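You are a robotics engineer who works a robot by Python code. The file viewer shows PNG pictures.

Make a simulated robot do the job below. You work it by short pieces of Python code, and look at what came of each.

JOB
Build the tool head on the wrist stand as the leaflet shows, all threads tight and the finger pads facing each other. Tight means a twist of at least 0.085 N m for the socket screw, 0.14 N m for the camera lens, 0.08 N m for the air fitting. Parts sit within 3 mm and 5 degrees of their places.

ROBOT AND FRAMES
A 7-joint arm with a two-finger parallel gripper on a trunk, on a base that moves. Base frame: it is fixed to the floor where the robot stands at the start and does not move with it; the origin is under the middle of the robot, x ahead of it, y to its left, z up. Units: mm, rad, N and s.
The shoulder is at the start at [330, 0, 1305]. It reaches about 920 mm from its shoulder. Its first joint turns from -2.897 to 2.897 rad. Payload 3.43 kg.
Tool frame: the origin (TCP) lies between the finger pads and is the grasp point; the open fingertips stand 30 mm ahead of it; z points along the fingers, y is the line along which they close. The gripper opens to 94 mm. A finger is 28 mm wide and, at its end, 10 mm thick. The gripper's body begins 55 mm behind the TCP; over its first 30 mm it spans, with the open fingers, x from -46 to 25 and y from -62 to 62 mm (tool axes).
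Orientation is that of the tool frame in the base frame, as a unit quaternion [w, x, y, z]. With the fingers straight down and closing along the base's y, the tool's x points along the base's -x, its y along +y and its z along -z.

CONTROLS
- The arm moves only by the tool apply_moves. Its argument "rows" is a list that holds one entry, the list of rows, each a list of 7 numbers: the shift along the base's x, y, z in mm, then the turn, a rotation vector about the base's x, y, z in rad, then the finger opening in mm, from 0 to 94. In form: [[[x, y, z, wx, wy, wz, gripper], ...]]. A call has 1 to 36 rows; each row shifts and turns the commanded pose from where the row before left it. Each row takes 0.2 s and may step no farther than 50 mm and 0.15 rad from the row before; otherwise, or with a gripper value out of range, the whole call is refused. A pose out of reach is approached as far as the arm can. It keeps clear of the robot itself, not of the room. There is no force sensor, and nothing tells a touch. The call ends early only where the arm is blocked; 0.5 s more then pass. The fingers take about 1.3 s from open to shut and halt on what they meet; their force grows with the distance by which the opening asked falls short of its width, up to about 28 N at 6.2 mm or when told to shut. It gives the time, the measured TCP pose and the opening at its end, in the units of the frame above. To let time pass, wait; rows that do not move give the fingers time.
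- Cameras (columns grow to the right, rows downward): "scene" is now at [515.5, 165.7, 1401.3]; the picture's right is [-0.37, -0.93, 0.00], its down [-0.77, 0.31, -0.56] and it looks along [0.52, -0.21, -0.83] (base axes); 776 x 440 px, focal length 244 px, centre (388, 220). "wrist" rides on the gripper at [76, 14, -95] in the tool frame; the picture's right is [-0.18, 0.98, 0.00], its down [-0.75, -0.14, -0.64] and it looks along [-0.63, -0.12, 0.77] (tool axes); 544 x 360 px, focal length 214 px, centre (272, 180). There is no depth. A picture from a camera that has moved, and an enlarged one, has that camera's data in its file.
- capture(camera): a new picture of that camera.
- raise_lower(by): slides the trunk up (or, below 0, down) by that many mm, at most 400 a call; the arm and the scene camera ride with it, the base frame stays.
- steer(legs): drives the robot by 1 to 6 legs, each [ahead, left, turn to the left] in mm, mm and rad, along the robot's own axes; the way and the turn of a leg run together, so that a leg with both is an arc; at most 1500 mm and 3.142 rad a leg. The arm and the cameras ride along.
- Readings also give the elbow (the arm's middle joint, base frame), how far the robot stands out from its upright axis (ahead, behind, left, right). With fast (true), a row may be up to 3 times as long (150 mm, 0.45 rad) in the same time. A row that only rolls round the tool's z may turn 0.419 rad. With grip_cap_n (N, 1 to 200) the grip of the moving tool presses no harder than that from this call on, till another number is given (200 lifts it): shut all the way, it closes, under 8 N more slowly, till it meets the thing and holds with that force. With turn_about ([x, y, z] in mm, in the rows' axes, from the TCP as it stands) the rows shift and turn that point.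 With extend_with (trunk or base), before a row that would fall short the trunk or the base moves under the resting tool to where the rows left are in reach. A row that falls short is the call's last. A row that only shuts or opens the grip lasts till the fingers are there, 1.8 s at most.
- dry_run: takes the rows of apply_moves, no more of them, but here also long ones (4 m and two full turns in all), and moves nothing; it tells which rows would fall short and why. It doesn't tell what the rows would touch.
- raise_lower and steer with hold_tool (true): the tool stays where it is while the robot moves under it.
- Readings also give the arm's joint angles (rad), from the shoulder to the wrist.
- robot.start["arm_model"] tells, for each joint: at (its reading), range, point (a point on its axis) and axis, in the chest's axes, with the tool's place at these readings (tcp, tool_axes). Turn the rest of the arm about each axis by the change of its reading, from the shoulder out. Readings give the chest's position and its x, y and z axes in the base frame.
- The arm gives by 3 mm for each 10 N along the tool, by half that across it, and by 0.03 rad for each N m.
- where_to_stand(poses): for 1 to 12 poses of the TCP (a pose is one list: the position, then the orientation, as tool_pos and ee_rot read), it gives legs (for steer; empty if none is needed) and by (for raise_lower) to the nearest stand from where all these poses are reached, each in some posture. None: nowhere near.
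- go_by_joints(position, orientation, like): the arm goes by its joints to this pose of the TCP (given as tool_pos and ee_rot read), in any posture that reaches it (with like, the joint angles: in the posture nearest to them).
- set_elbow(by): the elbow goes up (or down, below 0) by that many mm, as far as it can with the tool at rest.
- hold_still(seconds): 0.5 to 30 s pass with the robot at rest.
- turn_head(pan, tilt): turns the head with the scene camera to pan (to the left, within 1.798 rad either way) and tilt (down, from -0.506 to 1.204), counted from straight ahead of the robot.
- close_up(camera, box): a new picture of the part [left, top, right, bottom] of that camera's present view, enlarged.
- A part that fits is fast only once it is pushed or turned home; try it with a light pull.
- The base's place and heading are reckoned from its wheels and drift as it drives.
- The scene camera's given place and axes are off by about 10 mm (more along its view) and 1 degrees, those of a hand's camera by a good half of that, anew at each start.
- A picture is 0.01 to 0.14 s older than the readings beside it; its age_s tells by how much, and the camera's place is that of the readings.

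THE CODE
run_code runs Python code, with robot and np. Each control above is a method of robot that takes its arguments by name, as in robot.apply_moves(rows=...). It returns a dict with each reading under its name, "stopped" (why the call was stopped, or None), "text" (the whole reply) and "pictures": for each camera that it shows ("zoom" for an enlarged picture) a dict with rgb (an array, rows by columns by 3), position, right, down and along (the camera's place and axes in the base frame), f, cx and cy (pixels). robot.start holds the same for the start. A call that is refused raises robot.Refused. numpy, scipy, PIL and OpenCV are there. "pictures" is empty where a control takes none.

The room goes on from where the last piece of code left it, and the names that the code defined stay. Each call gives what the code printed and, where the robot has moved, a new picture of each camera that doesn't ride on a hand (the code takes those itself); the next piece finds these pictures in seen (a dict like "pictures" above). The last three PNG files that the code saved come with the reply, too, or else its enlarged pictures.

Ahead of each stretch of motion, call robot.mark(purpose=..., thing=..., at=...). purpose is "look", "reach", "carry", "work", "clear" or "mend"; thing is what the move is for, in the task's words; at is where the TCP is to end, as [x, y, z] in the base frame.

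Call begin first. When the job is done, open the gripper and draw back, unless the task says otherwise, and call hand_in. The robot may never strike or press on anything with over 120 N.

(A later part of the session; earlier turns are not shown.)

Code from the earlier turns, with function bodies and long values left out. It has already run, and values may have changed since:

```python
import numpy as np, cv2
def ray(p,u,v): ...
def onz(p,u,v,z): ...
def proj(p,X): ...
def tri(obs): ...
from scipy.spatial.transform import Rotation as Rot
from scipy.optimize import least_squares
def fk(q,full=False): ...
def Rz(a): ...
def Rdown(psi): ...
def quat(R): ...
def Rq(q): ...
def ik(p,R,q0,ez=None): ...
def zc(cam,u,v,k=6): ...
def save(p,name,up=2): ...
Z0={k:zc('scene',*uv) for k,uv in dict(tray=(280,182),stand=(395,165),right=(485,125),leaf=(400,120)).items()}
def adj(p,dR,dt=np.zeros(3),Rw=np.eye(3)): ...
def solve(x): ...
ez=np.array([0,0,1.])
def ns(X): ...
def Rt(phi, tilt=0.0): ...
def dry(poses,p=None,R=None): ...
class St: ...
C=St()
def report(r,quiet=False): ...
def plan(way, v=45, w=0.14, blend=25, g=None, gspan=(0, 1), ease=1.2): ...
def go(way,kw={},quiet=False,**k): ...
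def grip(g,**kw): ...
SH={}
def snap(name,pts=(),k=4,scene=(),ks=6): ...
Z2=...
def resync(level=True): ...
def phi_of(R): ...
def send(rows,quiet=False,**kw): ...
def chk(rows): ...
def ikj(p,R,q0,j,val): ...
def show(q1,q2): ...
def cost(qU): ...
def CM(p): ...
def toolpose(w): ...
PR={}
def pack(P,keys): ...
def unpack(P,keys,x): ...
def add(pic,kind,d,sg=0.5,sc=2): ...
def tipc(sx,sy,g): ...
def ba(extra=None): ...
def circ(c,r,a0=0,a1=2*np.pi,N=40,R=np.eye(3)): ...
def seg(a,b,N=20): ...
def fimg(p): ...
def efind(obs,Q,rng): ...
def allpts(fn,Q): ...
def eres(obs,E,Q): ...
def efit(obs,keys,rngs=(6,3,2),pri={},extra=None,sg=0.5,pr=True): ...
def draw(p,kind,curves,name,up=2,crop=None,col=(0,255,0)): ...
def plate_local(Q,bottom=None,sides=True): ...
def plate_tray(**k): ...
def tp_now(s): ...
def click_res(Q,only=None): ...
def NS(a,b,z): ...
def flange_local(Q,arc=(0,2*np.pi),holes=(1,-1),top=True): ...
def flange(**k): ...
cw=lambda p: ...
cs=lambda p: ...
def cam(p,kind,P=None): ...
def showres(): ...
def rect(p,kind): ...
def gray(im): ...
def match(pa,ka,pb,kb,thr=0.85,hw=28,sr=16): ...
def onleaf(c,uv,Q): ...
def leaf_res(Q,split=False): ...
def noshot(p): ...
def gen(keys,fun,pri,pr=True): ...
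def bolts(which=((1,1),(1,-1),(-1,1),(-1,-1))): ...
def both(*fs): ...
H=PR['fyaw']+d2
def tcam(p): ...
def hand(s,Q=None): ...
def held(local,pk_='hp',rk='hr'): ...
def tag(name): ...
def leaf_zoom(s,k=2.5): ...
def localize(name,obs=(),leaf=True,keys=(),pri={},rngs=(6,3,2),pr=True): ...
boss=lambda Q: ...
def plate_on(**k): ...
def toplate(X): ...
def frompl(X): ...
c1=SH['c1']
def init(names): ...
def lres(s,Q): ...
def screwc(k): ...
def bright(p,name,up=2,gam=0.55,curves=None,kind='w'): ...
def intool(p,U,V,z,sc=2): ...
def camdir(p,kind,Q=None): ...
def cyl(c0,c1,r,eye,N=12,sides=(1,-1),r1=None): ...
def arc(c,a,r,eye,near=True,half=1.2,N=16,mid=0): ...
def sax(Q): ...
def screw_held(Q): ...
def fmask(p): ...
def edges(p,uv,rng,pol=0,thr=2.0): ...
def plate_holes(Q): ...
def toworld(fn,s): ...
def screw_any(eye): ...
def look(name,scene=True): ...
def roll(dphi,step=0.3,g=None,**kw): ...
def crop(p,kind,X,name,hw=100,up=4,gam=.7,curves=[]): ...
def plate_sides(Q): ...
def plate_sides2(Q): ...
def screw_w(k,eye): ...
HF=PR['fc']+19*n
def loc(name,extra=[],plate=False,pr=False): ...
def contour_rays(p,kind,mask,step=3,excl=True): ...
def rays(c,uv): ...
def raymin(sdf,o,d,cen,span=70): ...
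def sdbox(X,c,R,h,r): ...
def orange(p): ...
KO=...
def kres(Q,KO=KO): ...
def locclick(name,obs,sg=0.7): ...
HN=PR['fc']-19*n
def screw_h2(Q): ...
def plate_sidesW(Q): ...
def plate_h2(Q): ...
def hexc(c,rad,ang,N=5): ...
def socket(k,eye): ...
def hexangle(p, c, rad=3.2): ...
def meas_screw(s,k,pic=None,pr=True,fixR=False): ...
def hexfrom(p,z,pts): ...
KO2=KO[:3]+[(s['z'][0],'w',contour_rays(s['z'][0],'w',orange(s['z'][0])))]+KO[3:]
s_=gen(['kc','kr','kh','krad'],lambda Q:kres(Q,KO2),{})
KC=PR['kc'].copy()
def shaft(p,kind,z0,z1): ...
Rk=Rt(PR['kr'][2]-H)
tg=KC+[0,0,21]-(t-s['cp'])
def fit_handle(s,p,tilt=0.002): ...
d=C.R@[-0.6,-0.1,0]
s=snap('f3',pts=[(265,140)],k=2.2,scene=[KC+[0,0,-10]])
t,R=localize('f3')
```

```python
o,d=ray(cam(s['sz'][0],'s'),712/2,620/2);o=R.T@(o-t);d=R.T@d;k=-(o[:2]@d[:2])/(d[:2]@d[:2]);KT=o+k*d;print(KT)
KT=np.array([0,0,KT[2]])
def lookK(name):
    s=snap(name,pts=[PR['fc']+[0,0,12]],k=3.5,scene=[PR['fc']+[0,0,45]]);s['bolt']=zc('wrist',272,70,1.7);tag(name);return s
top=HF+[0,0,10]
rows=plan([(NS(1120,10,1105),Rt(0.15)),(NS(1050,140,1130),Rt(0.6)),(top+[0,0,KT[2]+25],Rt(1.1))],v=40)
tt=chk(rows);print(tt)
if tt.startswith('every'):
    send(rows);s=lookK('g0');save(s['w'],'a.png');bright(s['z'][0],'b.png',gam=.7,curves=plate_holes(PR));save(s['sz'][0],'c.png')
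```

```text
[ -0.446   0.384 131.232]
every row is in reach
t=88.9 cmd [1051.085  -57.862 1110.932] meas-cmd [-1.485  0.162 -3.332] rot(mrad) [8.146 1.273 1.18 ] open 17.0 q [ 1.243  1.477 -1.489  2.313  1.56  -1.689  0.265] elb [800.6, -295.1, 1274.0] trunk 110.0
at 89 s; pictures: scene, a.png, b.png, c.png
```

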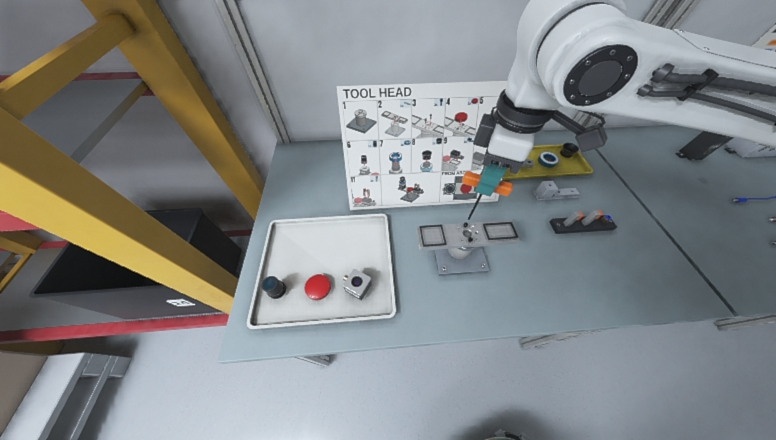

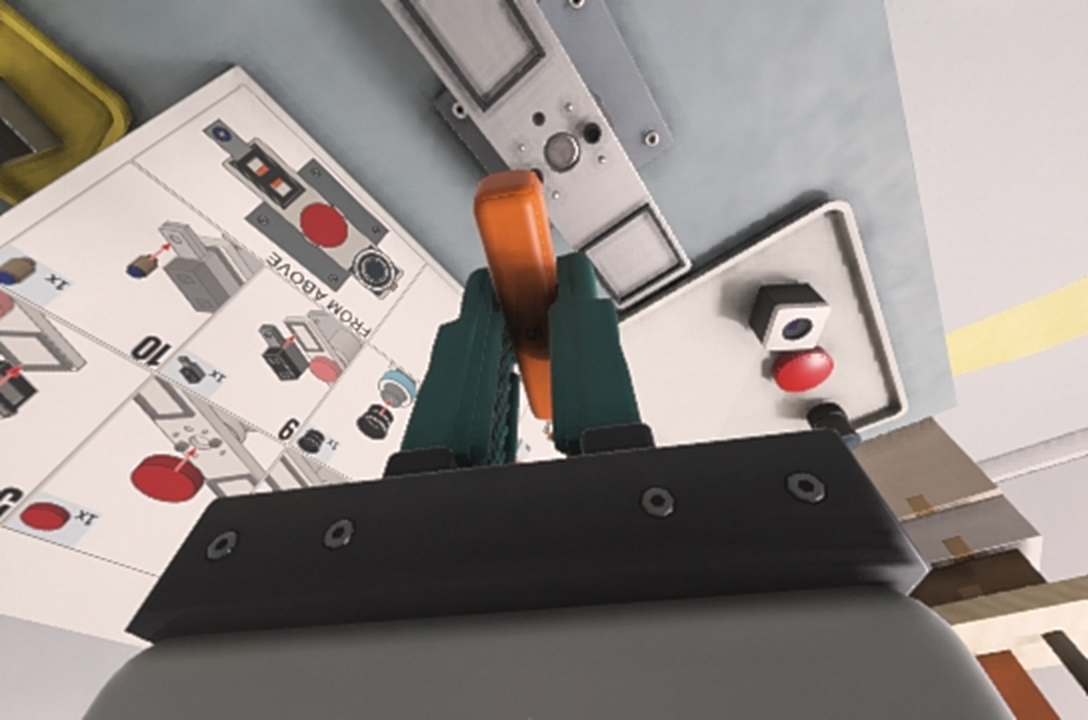

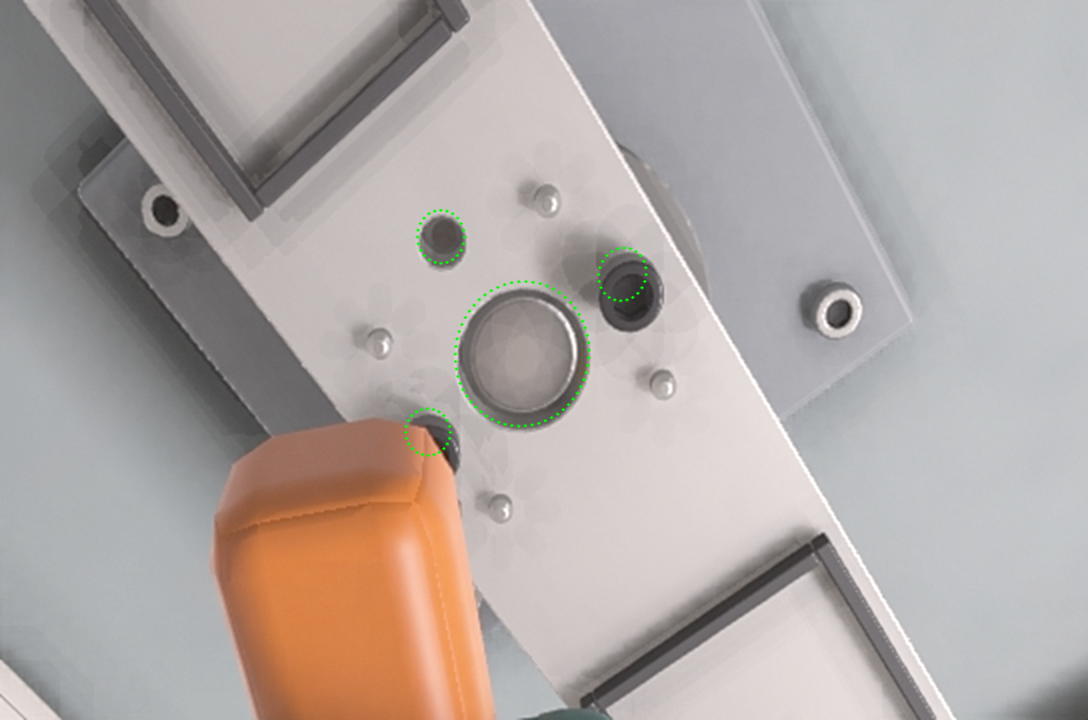

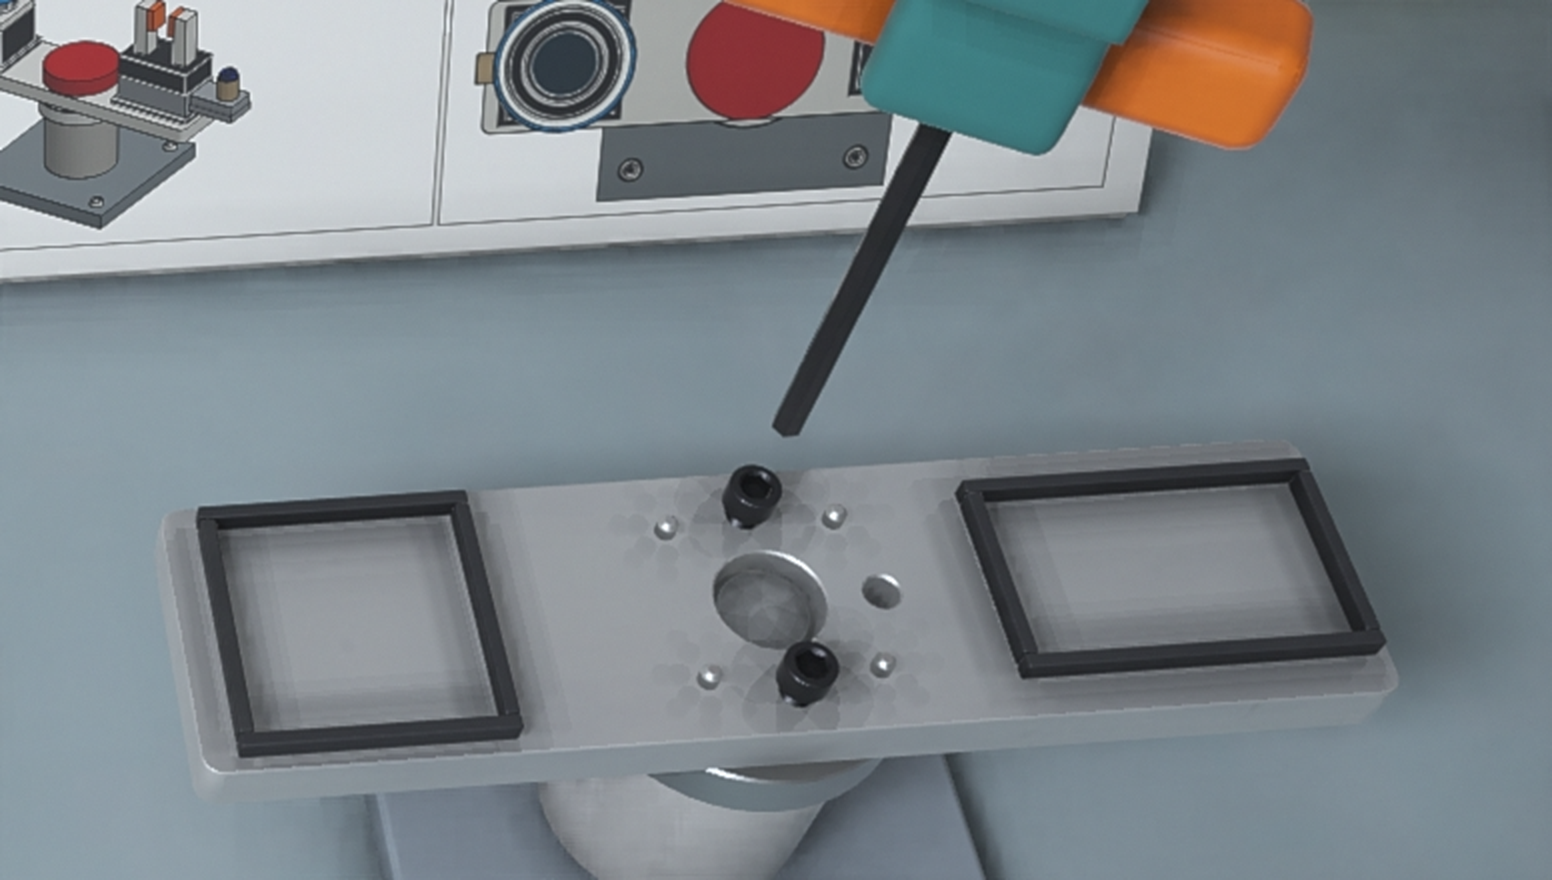

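```python
def locK(name):
    s=SH[name];t,R=localize(name,[(s['z'][0],'w',plate_h2),(s['bolt'],'w',bolts())],pr=False,rngs=(5,3,2))
    k='ds_'+name;s['sz'][0]['shot']=k;PR[k]=np.zeros(6)
    efit([(s['sz'][0],'s',both(plate_h2,plate_sides2))],[k],pri={k:(np.zeros(6),np.array([.3,.3,.3,.3,.3,.3]))},rngs=(3,2),pr=False);print('scene d',PR[k]);return t,R
locK('g0')
rows=plan([(top+[0,0,KT[2]+12],Rt(2.65))],w=0.145);send(rows);s=lookK('g1');locK('g1')
PR.update(kt=KT.copy(),ktl=np.zeros(2),kha=np.radians(30),kR=2.8)
def key_curves(s,z1=60):
    def f(Q):
        t,R=hand(s,Q);eye=R.T@(cam(s['sz'][0],'s',Q)['position']-t);a=np.r_[Q['ktl'],1.];tip=Q['kt']
        ang=Q['kha']+np.arange(6)*np.pi/3;V=Q['kR']*np.stack([np.cos(ang),np.sin(ang),0*ang],1)
        v=(eye-tip)*[1,1,0];v/=np.linalg.norm(v);w=np.cross(ez,v);i,j=(V@w).argmax(),(V@w).argmin()
        L=[seg(tip+V[k]-2*a,tip+V[k]-z1*a,30) for k in (i,j)]
        idx=[(j+m)%6 for m in range(4)]
        if V[idx[1]]@v<0: idx=[(j-m)%6 for m in range(4)]
        L+=[seg(tip+V[p]*.8+V[q]*.2,tip+V[p]*.2+V[q]*.8,4) for p,q in zip(idx[:-1],idx[1:])]
        return [c@R.T+t for c in L]
    return f
ob=[(SH[k]['sz'][0],'s',key_curves(SH[k])) for k in ('g0','g1')]
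efit(ob,['kt','ktl'],rngs=(8,4,2));efit(ob,['kt','ktl','kha','kR'],rngs=(2,2));print(np.degrees(PR['kha']))
for k,nm in (('g0','a.png'),('g1','b.png')):
    t,R=hand(SH[k]);print(k,'tip-top',t+R@PR['kt']-top);crop(SH[k]['sz'][0],'s',t+R@PR['kt'],nm,hw=45,up=10,gam=.5,curves=key_curves(SH[k])(PR))
```

```text
leaf pts 51 d [ 0.031 -1.35  -0.096  2.321  2.079  2.33 ] hand [1050.936  -58.064 1108.021] hand-cmd [-0.148 -0.202 -2.91 ] rot [7.75  1.354 2.35 ]
scene d [-3.467  5.106  9.122 -0.07   0.011  0.19 ]
t=91.7 cmd [1051.085  -57.862 1097.932] meas-cmd [-0.385 -0.538 -2.032] rot(mrad) [5.234 2.149 7.611] open 17.0 q [ 1.241  1.484 -1.504  2.309  1.555 -1.676 -1.293] elb [801.8, -294.5, 1266.7] trunk 110.0 
leaf pts 36 d [ 0.302 -0.536 -0.526  2.005 -1.419 -0.346] hand [1052.054  -58.504 1095.694] hand-cmd [ 0.969 -0.642 -2.238] rot [7.17  0.278 6.855]
scene d [-3.297  5.099  8.857 -0.068  0.005  0.163]
med|res| px [0.14, 0.06] n [72, 68]
   kt [ -0.212   0.146 130.999] +- [0.043 0.048 0.127]
   ktl [-0.001  0.006] +- [0.001 0.001]
med|res| px [0.1, 0.06] n [72, 67]
   kt [ -0.219   0.147 131.022] +- [0.043 0.048 0.13 ]
   ktl [-0.002  0.006] +- [0.002 0.001]
   kha 0.568 +- 0.0257
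   kR 2.7789 +- 0.0194
32.54468647690492
g0 tip-top [-0.28   1.075 22.315]
g1 tip-top [0.669 0.35  9.976]
at 92 s; pictures: scene, a.png, b.png
```

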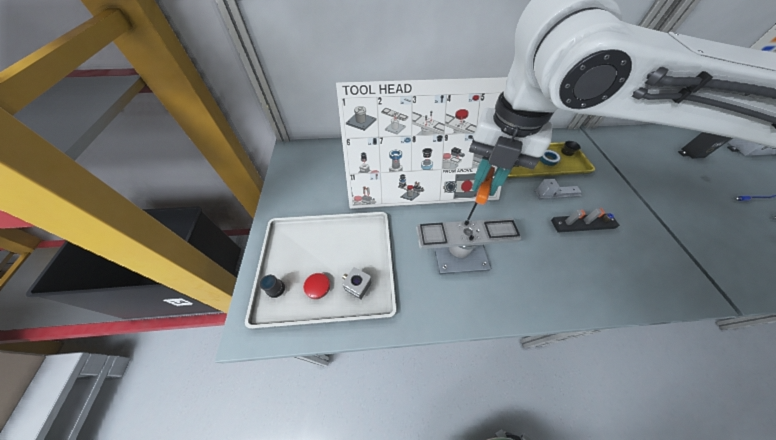

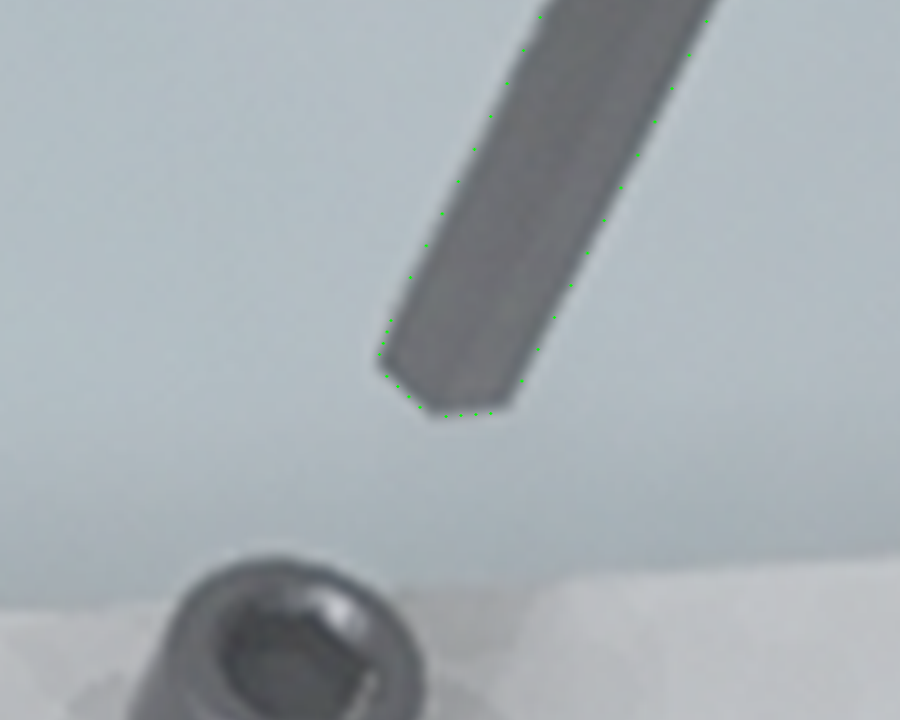

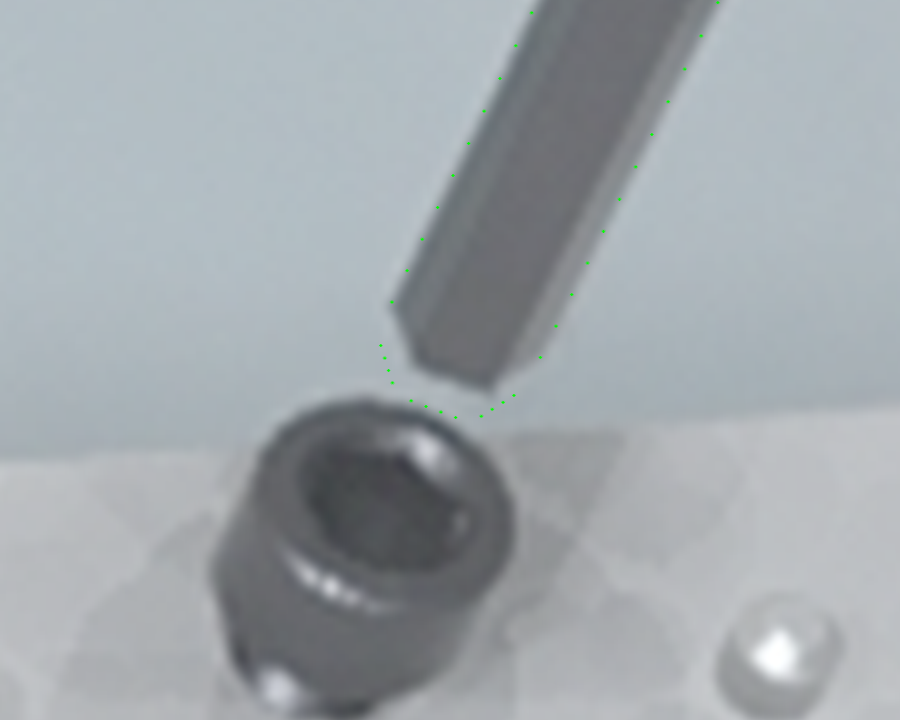

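```python
def rob(r): return np.sign(r)*np.sqrt(np.log1p(r*r))
def efit(obs,keys,rngs=(6,3,2),pri={},extra=None,sg=0.5,pr=True):
    for rng in rngs:
        E=efind(obs,PR,rng);x0=pack(PR,keys)
        def f(x):
            Q=unpack(PR,keys,x);r=[rob(np.concatenate(eres(obs,E,Q))/sg)]
            r+=[np.atleast_1d((Q[k]-m)/s) for k,(m,s) in pri.items()]
            if extra: r.append(rob(extra(Q)))
            return np.concatenate(r+[1e-3*(x-x0)])
        s=least_squares(f,x0,x_scale='jac');PR.update(unpack(PR,keys,s.x))
    sd=unpack(PR,keys,np.sqrt(np.diag(np.linalg.inv(s.jac.T@s.jac))))
    if pr:
        print('med|res| px',[round(float(np.median(abs(r))),2) if len(r) else None for r in eres(obs,E,PR)],'n',[int(x[2].sum()) for x in E])
        for k in keys: print('  ',k,np.round(PR[k],4),'+-',np.round(sd[k],4))
    return sd
def scene_ref(Q): return bolts([(1,-1),(-1,-1)])(Q)+plate_h2(Q)
def locS(name,fn=None):
    s=SH[name];k='ds_'+name;s['sz'][0]['shot']=k;PR[k]=np.zeros(6)
    efit([(s['sz'][0],'s',fn or plate_h2)],[k],pri={k:(np.zeros(6),np.array([.02,.02,.02,1,1,1]))},rngs=(4,2),pr=False,sg=1);print('scene d',PR[k][3:])
def locK(name):
    s=SH[name];PR['d_'+name]=np.zeros(6);t,R=localize(name,[(s['z'][0],'w',plate_h2),(s['bolt'],'w',bolts())],pr=False,rngs=(5,3,2));locS(name);return t,R
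locK('g0');locK('g1');PR['kha']=np.radians(30)
efit(ob,['kt','ktl'],rngs=(8,4,2))
for k,nm in (('g0','a.png'),('g1','b.png')):
    t,R=hand(SH[k]);print(k,'tip-top',t+R@PR['kt']-top);crop(SH[k]['sz'][0],'s',t+R@PR['kt'],nm,hw=60,up=8,gam=.5,curves=key_curves(SH[k])(PR)+plate_h2(PR)+[circ(PR['sF'],3.3),circ(PR['sF']-.45*ez,4.85)])
```

```text
leaf pts 51 d [-0.118 -1.08  -0.233  1.476  1.5    2.066] hand [1050.855  -57.89  1107.883] hand-cmd [-0.23  -0.028 -3.049] rot [6.905 0.774 2.087]
scene d [-0.342 -0.651  0.131]
leaf pts 36 d [ 0.348 -0.467 -0.461  1.706 -1.298 -0.259] hand [1052.083  -58.467 1095.745] hand-cmd [ 0.998 -0.605 -2.187] rot [6.872 0.4   6.941]
scene d [-0.309 -0.823  0.235]
med|res| px [0.21, 0.12] n [72, 71]
   kt [  0.043   0.477 131.008] +- [0.043 0.046 0.141]
   ktl [0.    0.007] +- [0.001 0.001]
g0 tip-top [-0.706  1.18  22.189]
g1 tip-top [ 0.634 -0.071 10.037]
at 92 s; pictures: a.png, b.png
```

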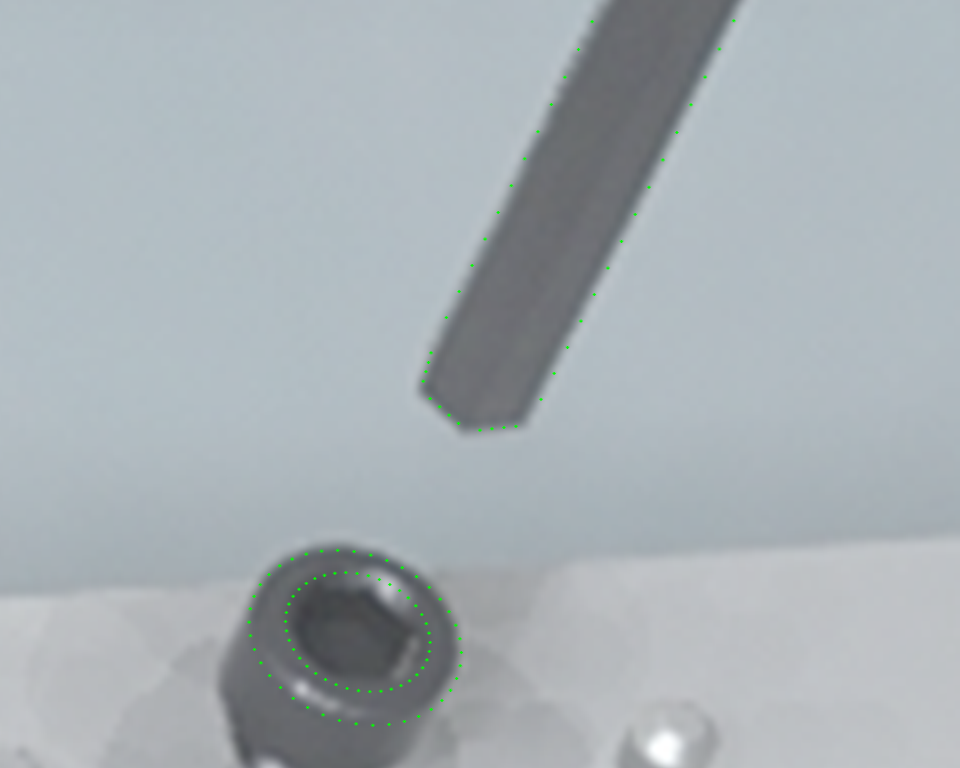

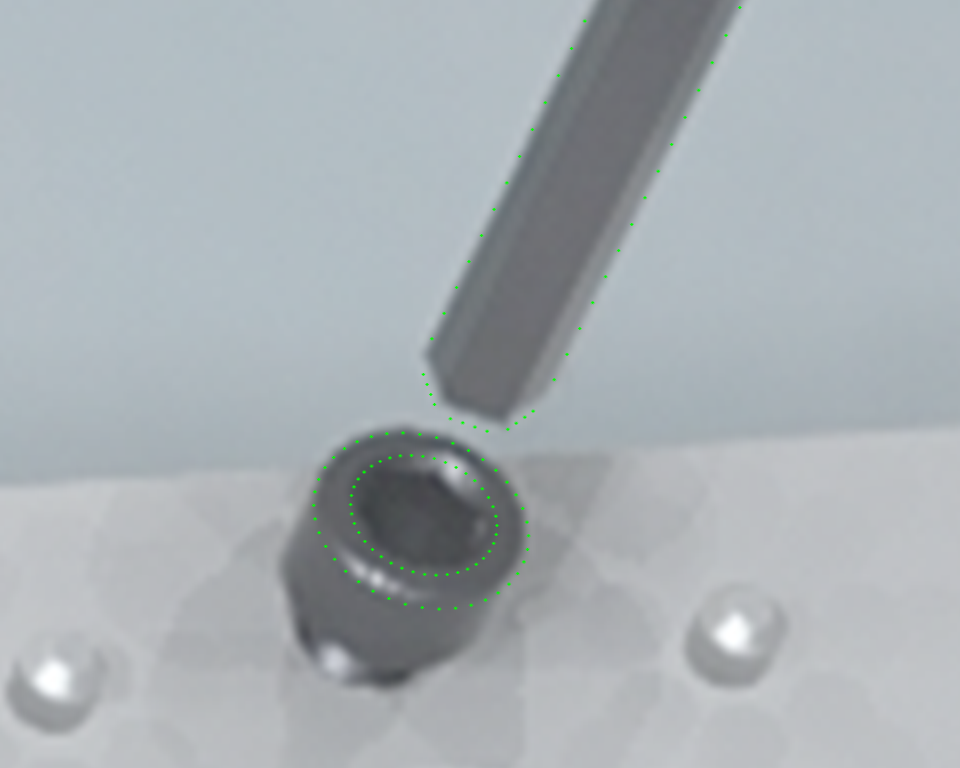

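```python
PR['kt']=np.array([-0.1,0.35,130.7]);SF=np.r_[HF[:2]+[0.3,0],954.7];SN=np.r_[HN[:2]+[0.3,0],954.65]
def tipnow(name,tgt,show=True):
    s=SH[name];t,R=locK(name);X=t+R@PR['kt'];keep=PR['kt'].copy()
    kl=PR['ktl'].copy();efit([(s['sz'][0],'s',key_curves(s))],['kt','ktl'],pri={'kt':(keep,np.array([.4,.4,.4])),'ktl':(kl,0.004)},rngs=(6,3,2),pr=False,sg=1.5)
    X2=t+R@PR['kt']
    if show: crop(s['sz'][0],'s',X2,'a.png',hw=60,up=8,gam=.5,curves=key_curves(s)(PR)+[circ(tgt,3.3),circ(tgt-.45*ez,4.85)])
    print('tip-target by wrist',X-tgt,'with head cam',X2-tgt,'phi deg',np.degrees(phi_of(R))%360);PR['kt']=keep;PR['ktl']=kl
    return X2-tgt
t,R=hand(SH['g1']);er=t+R@PR['kt']-SF
R1=Rt(np.radians(238));tg=C.p-er+[0,0,3.0]+R@PR['kt']*[1,1,0]*0
tg[:2]+=((C.R-R1)@PR['kt'])[:2]
robot.mark(purpose='work',thing='hex key into the far socket screw',at=[float(v) for v in tg+[0,0,-6]])
send(plan([(tg,R1)],w=0.145));s=lookK('g2');er=tipnow('g2',SF)
bright(s['z'][0],'b.png',gam=.7,curves=plate_h2(PR))
```

```text
t=94.5 cmd [1050.29   -57.824 1090.585] meas-cmd [-1.39  -1.576 -1.685] rot(mrad) [-1.395  3.75   5.312] open 17.0 q [ 1.243  1.491 -1.522  2.313  1.548 -1.663 -2.793] elb [801.8, -294.5, 1266.7] trunk 118.0 
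leaf pts 21 d [ 0.204  0.365 -0.478 -0.244 -1.153 -1.839] hand [1051.03   -57.447 1089.28 ] hand-cmd [ 0.74   0.377 -1.305] rot [-0.315  5.901  4.154]
scene d [-0.458 -0.615  0.068]
tip-target by wrist [-0.97   0.043  3.882] with head cam [-0.641  0.13   3.975] phi deg 238.23647563103782
at 95 s; pictures: scene, a.png, b.png
```

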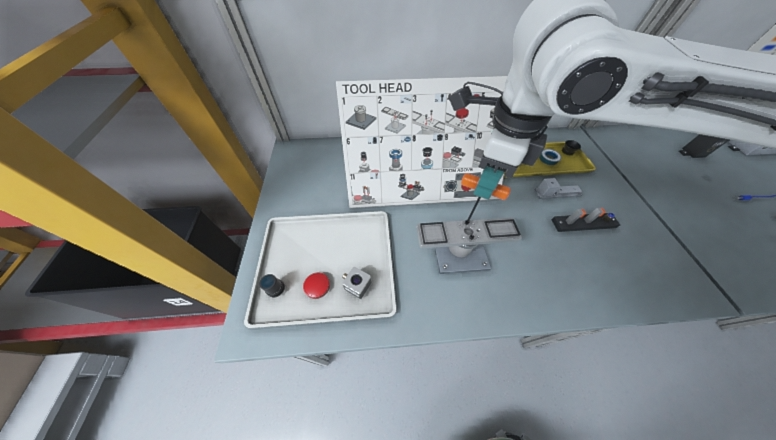

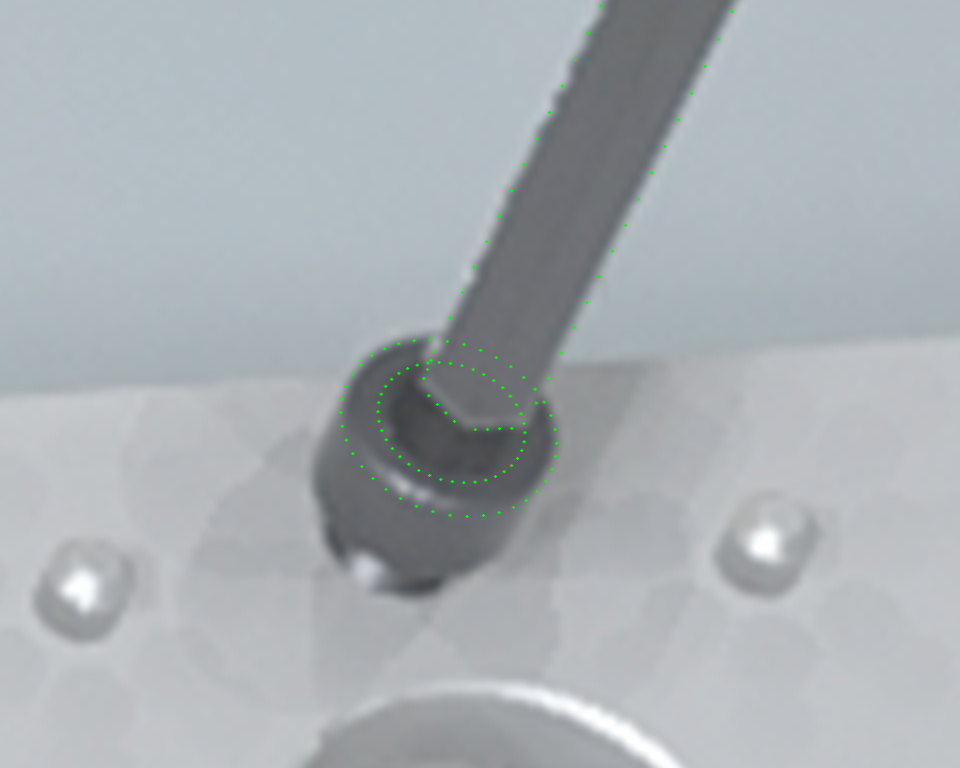

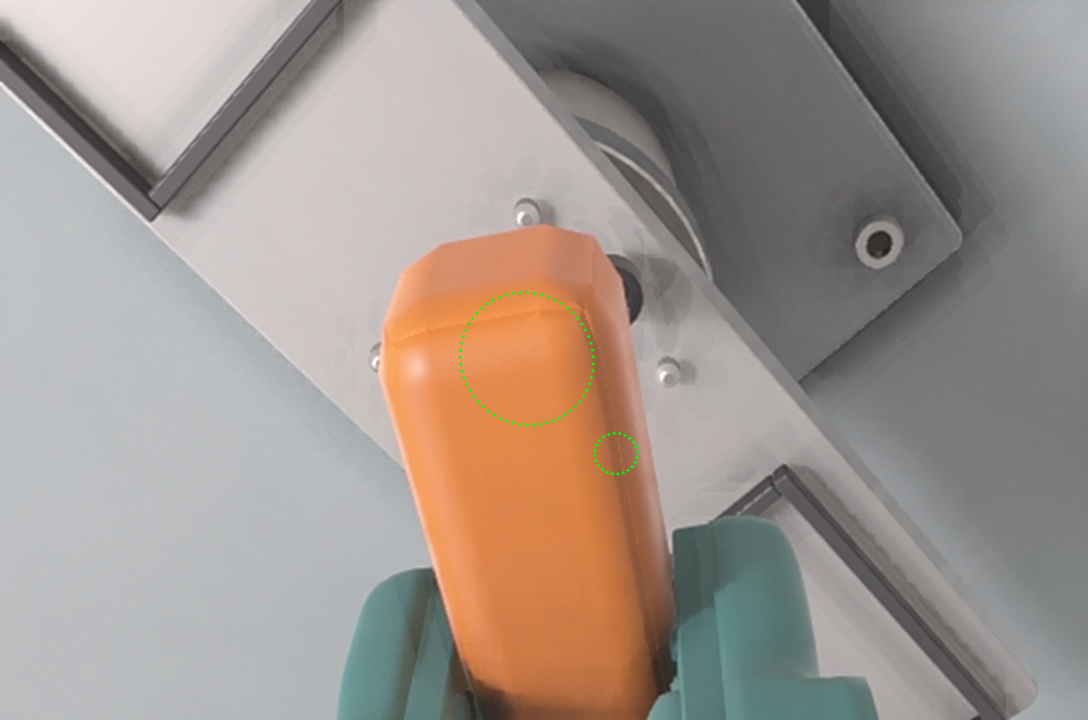

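```python
fmask0=fmask;MK2={}
def fmask(p):
    k=id(p['rgb'])
    if k not in MK2:
        m=fmask0(p)
        if MASK_ORANGE and p['rgb'].shape[1]==544:
            im=p['rgb'].astype(float);o=((im[...,0]>1.45*im[...,1])&(im[...,0]>1.8*im[...,2])&(im[...,0]>60)).astype(np.uint8)
            nl,lab,st,_=cv2.connectedComponentsWithStats(o)
            if nl>1:
                j=1+st[1:,4].argmax()
                if st[j,4]>1500:
                    hull=cv2.convexHull(np.argwhere(lab==j)[:,::-1].astype(np.int32));o=np.zeros_like(o);cv2.fillConvexPoly(o,hull,1);m=m|cv2.dilate(o,np.ones((9,9),np.uint8))
        MK2[k]=(p['rgb'],m)
    return MK2[k][1]
MASK_ORANGE=True
send([[0.7,-0.1,-1.0,0,0,0,0],[0,0,-2,0,0,0,0],[0,0,-2,0,0,0,0],[0,0,-1.5,0,0,0,0],[0,0,-1,0,0,0,0]])
s=lookK('g3');er=tipnow('g3',SF)
```

```text
t=95.7 cmd [1050.99   -57.924 1083.085] meas-cmd [-0.99   0.424 -0.985] rot(mrad) [-0.217  6.319  2.738] open 17.0 q [ 1.241  1.48  -1.539  2.309  1.531 -1.66  -2.793] elb [806.5, -295.8, 1262.8] trunk 118.0 
leaf pts 21 d [ 0.402 -0.907  0.095 -1.379 -1.317 -0.109] hand [1051.743  -57.126 1082.183] hand-cmd [ 0.753  0.799 -0.903] rot [-1.468  7.149  2.537]
scene d [-0.279 -0.689  0.191]
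tip-target by wrist [-0.422  0.211 -3.211] with head cam [ 0.076 -0.136 -2.77 ] phi deg 238.1443509308682
at 96 s; pictures: scene, a.png
```

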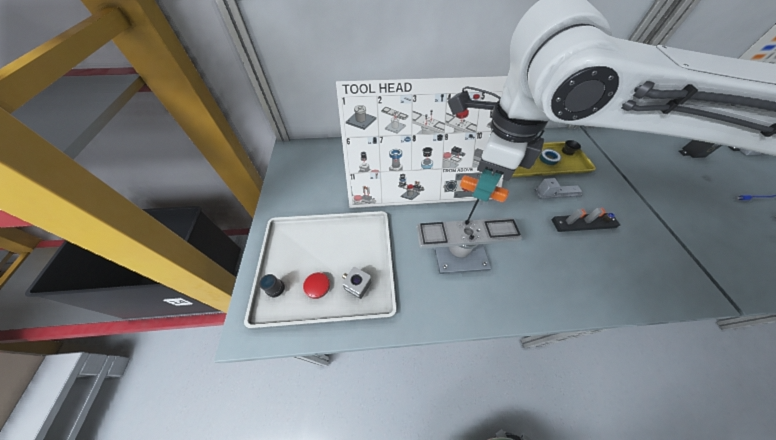

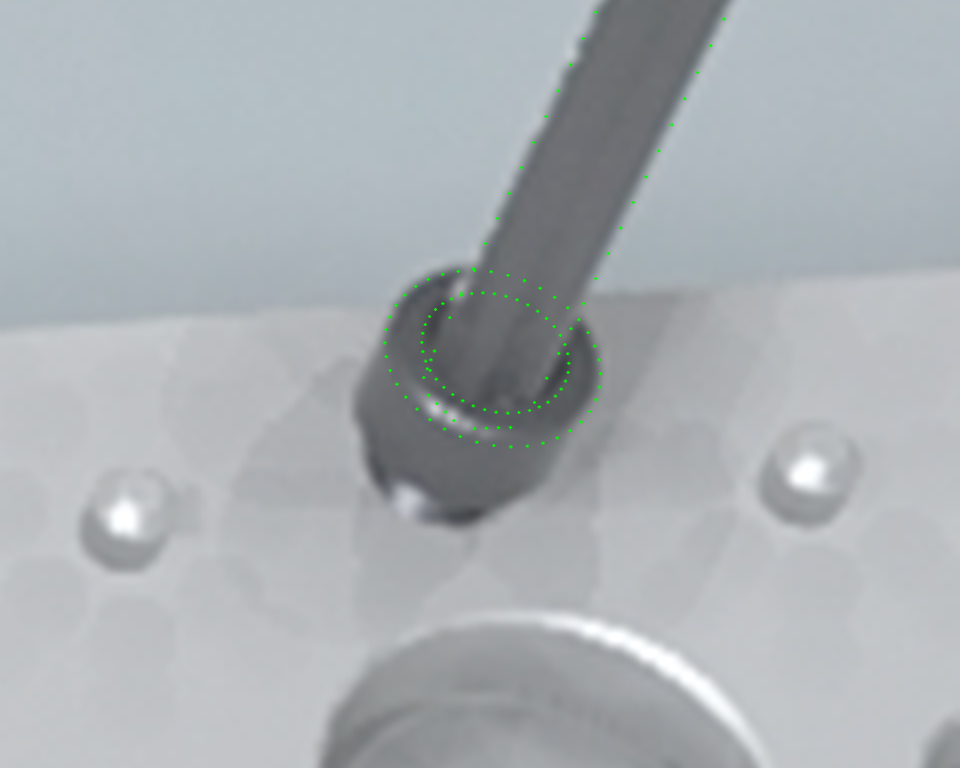

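```python
def head_z(name,k,base,show='b.png'):
    s=SH[name];p=s['sz'][0];eye=cam(p,'s')['position']
    def f(Q):
        c=np.r_[base[:2],Q['hz']]+Q['hxy'][0]*np.r_[np.cross(ez,eye-base)[:2],0]/np.linalg.norm((eye-base)[:2])
        return [arc(c-0.45*ez,-ez,4.9,eye,False,0.35,6,mid=m) for m in (-1.15,1.15)]+cyl(c-1*ez,c-5*ez,4.9,eye,6)+[arc(c-5.6*ez,-ez,4.9,eye,True,0.3,6,mid=m) for m in (-1.15,1.15)]
    PR['hz']=PR[k][2];PR['hxy']=np.zeros(1)
    efit([(p,'s',f)],['hz','hxy'],rngs=(3,2),pr=False);PR[k][2]=PR['hz'];print(k,'head top above plate %.2f'%(PR['hz']-944.7),PR['hxy'])
    if show: crop(p,'s',base,show,hw=50,up=8,gam=.6,curves=f(PR))
head_z('g3','sF',SF,None)
robot.mark(purpose='work',thing='turn the far socket screw in with the hex key',at=[float(v) for v in C.p])
send([[0,0,-1.5,0,0,0,0]],quiet=True);roll(-np.radians(300),0.36)
s=lookK('g4');er=tipnow('g4',SF);head_z('g4','sF',SF)
```

```text
sF head top above plate 10.16 [-0.077]
t=99.7 cmd [1050.99   -57.924 1081.585] meas-cmd [-0.29  -0.476  0.715] rot(mrad) [-3.083  2.55  -4.494] open 17.0 q [ 1.241  1.464 -1.539  2.307  1.515 -1.669  2.447] elb [803.6, -293.3, 1257.4] trunk 118.0 
leaf pts 59 d [ 1.663 -0.277 -0.939 -0.164  0.138  0.807] hand [1051.613  -57.488 1081.524] hand-cmd [ 0.623  0.437 -0.062] rot [-2.762  4.702 -2.673]
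scene d [-0.327 -0.68   0.173]
tip-target by wrist [-0.02  -0.02  -3.879] with head cam [ 0.187 -0.251 -3.646] phi deg 297.8478370947542
sF head top above plate 9.30 [-0.017]
at 100 s; pictures: scene, a.png, b.png
```

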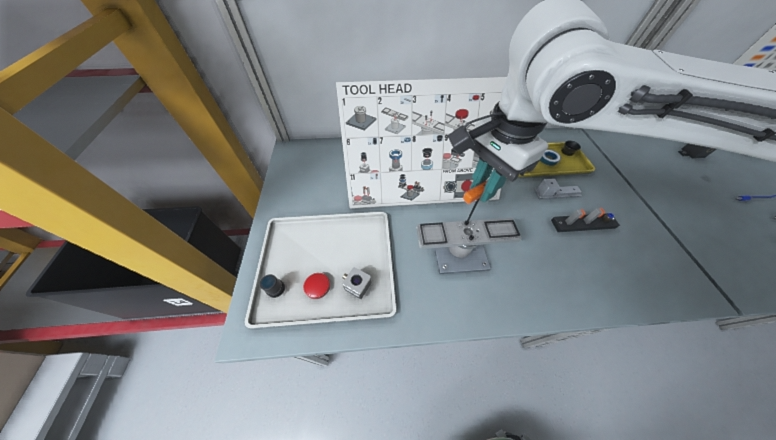

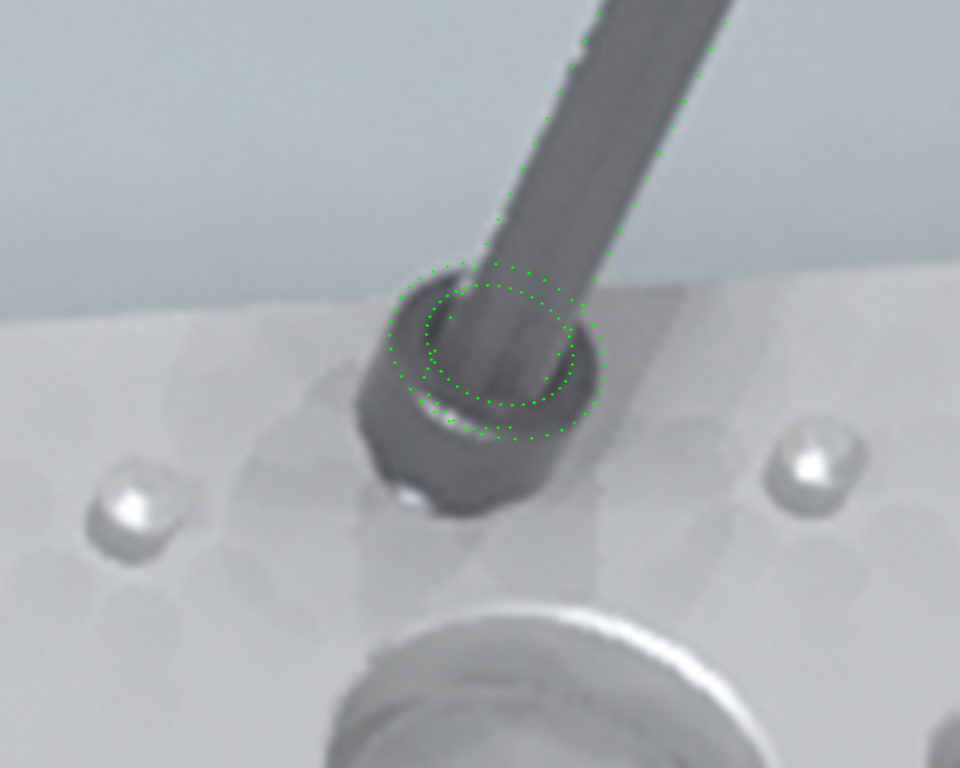

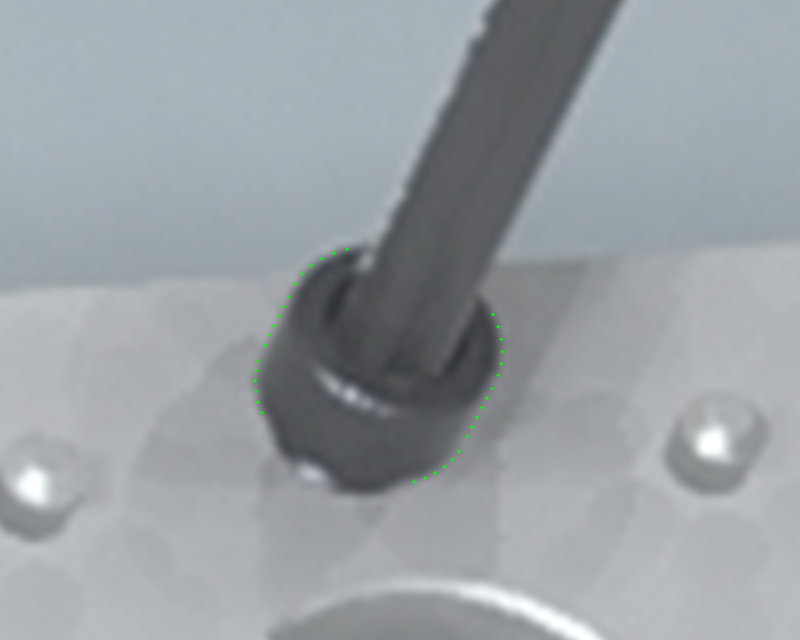

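```python
CNT=[4]
def nm(pre='g'):
    CNT[0]+=1;return pre+str(CNT[0])
def key_out_back(back_deg):
    send([[0,0,2.5,0,0,0,0],[0,0,3,0,0,0,0],[0,0,1.5,0,0,0,0]],quiet=True);roll(np.radians(back_deg),0.41,quiet=True)
def key_in(k,base,show=True):
    name=nm();lookK(name);tgt=np.r_[base[:2],PR[k][2]];er=tipnow(name,tgt,show=False)
    dz=-(er[2]+3.0+1.2);cor=-er[:2] if np.linalg.norm(er[:2])>0.25 else np.zeros(2)
    send([[cor[0],cor[1],dz*0.15,0,0,0,0],[0,0,dz*0.3,0,0,0,0],[0,0,dz*0.3,0,0,0,0],[0,0,dz*0.25,0,0,0,0]])
    name=nm();lookK(name);er=tipnow(name,tgt,show=show);return er
key_out_back(301);er=key_in('sF',SF)
if er[2]<-2.2:
    roll(-np.radians(300),0.38);name=nm();lookK(name);tipnow(name,np.r_[SF[:2],PR['sF'][2]],False);PR['sF'][2]-=0.83;head_z(name,'sF',SF)
```

```text
leaf pts 21 d [ 0.507 -0.563 -0.842 -0.293 -1.216 -1.617] hand [1051.897  -57.464 1087.142] hand-cmd [ 0.907  0.461 -1.444] rot [-6.032  1.409 -2.057]
scene d [-0.375 -0.714  0.171]
tip-target by wrist [ 0.483 -0.714  2.442] with head cam [ 0.701 -0.628  2.483] phi deg 238.88131316850917
t=105.2 cmd [1050.289  -57.296 1081.902] meas-cmd [-0.589 -0.304 -0.302] rot(mrad) [-6.322 -0.273 -1.369] open 17.0 q [ 1.243  1.506 -1.587  2.313  1.511 -1.609 -2.801] elb [800.6, -294.3, 1281.2] trunk 112.0 
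leaf pts 22 d [ 1.046 -0.024 -0.759  0.942 -2.616 -1.716] hand [1050.975  -56.996 1081.325] hand-cmd [ 0.686  0.3   -0.577] rot [-5.505  1.722 -0.273]
scene d [-0.458 -0.687  0.123]
tip-target by wrist [-0.477 -0.177 -3.373] with head cam [ 0.06  -0.34  -3.036] phi deg 238.9828474750285
t=108.7 cmd [1050.289  -57.296 1081.902] meas-cmd [-0.289 -0.004 -0.702] rot(mrad) [-5.627 -0.582 -3.51 ] open 17.0 q [ 1.241  1.401 -1.532  2.313  1.468 -1.717  2.428] elb [800.7, -292.2, 1243.7] trunk 112.0 
leaf pts 59 d [-0.136  0.626 -0.493  1.423  1.595 -0.279] hand [1051.249  -56.873 1080.788] hand-cmd [ 0.959  0.423 -1.114] rot [-6.923  1.734 -3.83 ]
scene d [-0.284 -0.748  0.222]
tip-target by wrist [ 0.     0.056 -3.915] with head cam [ 0.198 -0.186 -3.683] phi deg 298.78024789771223
sF head top above plate 8.53 [-0.061]
at 109 s; pictures: scene, a.png, b.png
```

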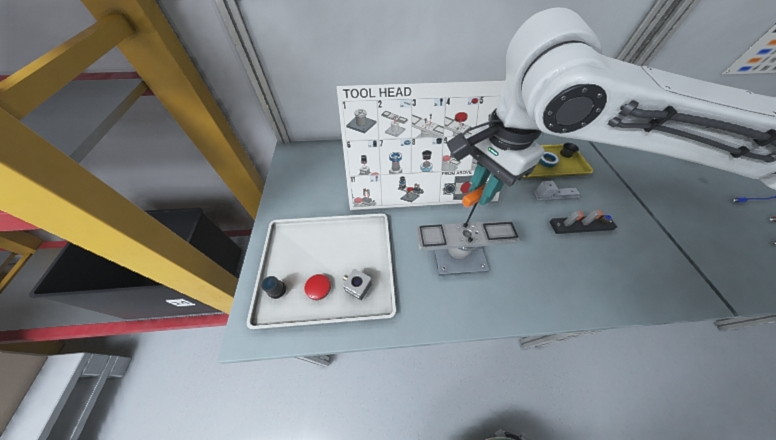

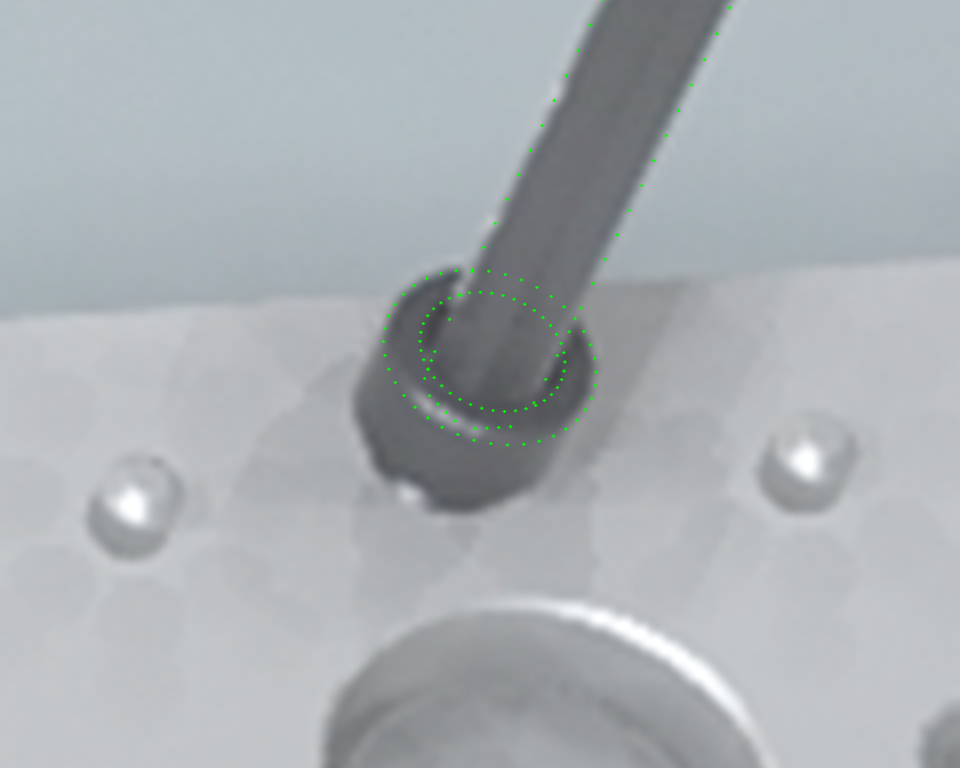

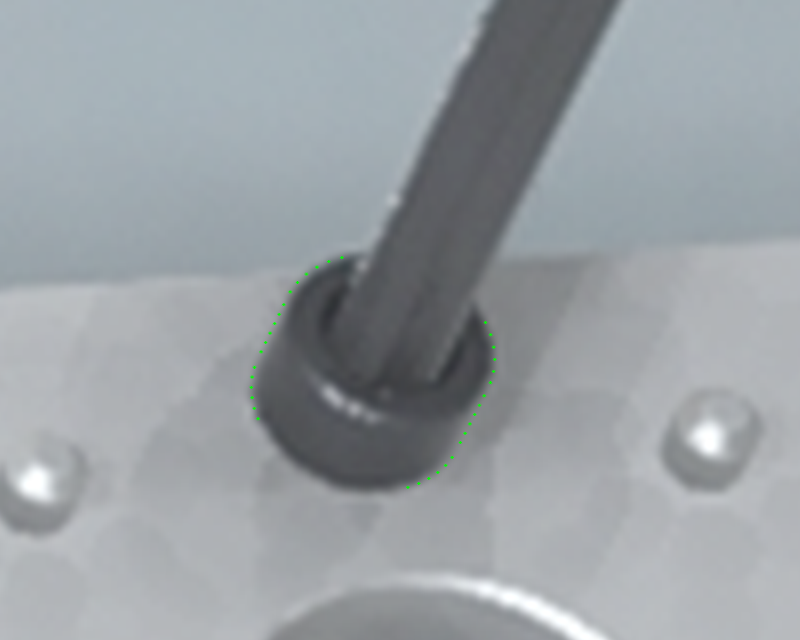

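```python
def stroke(k,base,deg=300):
    roll(-np.radians(deg),0.38);name=nm();lookK(name);locK(name);PR[k][2]-=deg/360;head_z(name,k,base)
for i in range(2):
    key_out_back(300);er=key_in('sF',SF)
    if er[2]>-2.2: print('not in');break
    stroke('sF',SF)
```

```text
leaf pts 7 d [ 1.173 -0.468  0.099 -1.251 -3.406 -0.499] hand [1050.039  -56.803 1086.868] hand-cmd [-0.25   0.493 -2.034] rot [-7.309  1.93   1.088]
scene d [-0.385 -0.539  0.108]
tip-target by wrist [-1.437 -0.226  2.941] with head cam [-0.941 -0.119  3.097] phi deg 239.06062981643373
t=114.0 cmd [1051.23   -57.177 1081.605] meas-cmd [ 0.17  -1.323 -0.605] rot(mrad) [-4.724  6.762  4.952] open 17.0 q [ 1.243  1.494 -1.597  2.307  1.501 -1.607 -2.812] elb [804.0, -293.6, 1277.7] trunk 107.0 
leaf pts 20 d [ 1.158 -0.49  -0.458 -0.566 -2.602 -0.897] hand [1051.576  -57.35  1080.55 ] hand-cmd [ 0.346 -0.173 -1.055] rot [-2.512  5.372  5.37 ]
scene d [-0.304 -0.57   0.142]
tip-target by wrist [-0.346 -0.145 -3.379] with head cam [ 0.166 -0.233 -3.101] phi deg 239.30761869226328
t=117.4 cmd [1051.23   -57.177 1081.605] meas-cmd [-0.03  -0.223 -1.005] rot(mrad) [-11.841   4.465   0.856] open 17.0 q [ 1.237  1.433 -1.56   2.309  1.473 -1.682  2.429] elb [800.1, -293.6, 1256.1] trunk 107.0 
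leaf pts 59 d [ 1.368 -0.442 -0.66   1.031 -0.382 -0.062] hand [1051.708  -56.113 1080.115] hand-cmd [ 0.478  1.064 -1.49 ] rot [-12.      3.875   0.823]
scene d [-0.394 -0.555  0.072]
sF head top above plate 7.74 [-0.055]
leaf pts 20 d [ 0.465 -0.488 -0.089 -0.811 -1.408 -1.37 ] hand [1052.164  -57.294 1086.627] hand-cmd [ 0.934 -0.117 -1.978] rot [-3.7    3.342  2.935]
scene d [-0.469 -0.723  0.173]
tip-target by wrist [ 0.499 -0.232  3.488] with head cam [ 0.71  -0.091  3.493] phi deg 239.1668983884501
t=122.9 cmd [1050.52   -57.086 1080.912] meas-cmd [ 0.18  -0.814 -0.712] rot(mrad) [-5.435  8.626  2.368] open 17.0 q [ 1.237  1.511 -1.644  2.304  1.48  -1.566 -2.805] elb [806.4, -292.5, 1294.9] trunk 96.0 
leaf pts 21 d [ 0.697 -0.881 -0.594 -1.101 -1.503  0.342] hand [1051.984  -56.596 1079.648] hand-cmd [ 1.463  0.49  -1.265] rot [-8.312  6.93   0.866]
scene d [-0.352 -0.553  0.199]
tip-target by wrist [-0.146 -0.148 -3.483] with head cam [ 0.189 -0.331 -3.234] phi deg 239.04994201305914
t=126.3 cmd [1050.52   -57.086 1080.912] meas-cmd [-0.02  -1.114 -1.212] rot(mrad) [-10.675  -6.793   3.67 ] open 17.0 q [ 1.246  1.388 -1.578  2.314  1.421 -1.695  2.423] elb [798.7, -290.2, 1250.5] trunk 96.0 
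leaf pts 59 d [ 0.863 -0.098 -0.953  0.745  0.078 -0.749] hand [1050.532  -56.325 1079.333] hand-cmd [ 0.012  0.762 -1.579] rot [-10.632  -4.235   1.603]
scene d [-0.512 -0.525  0.087]
sF head top above plate 6.91 [-0.03]
at 126 s; pictures: scene, a.png, b.png
```

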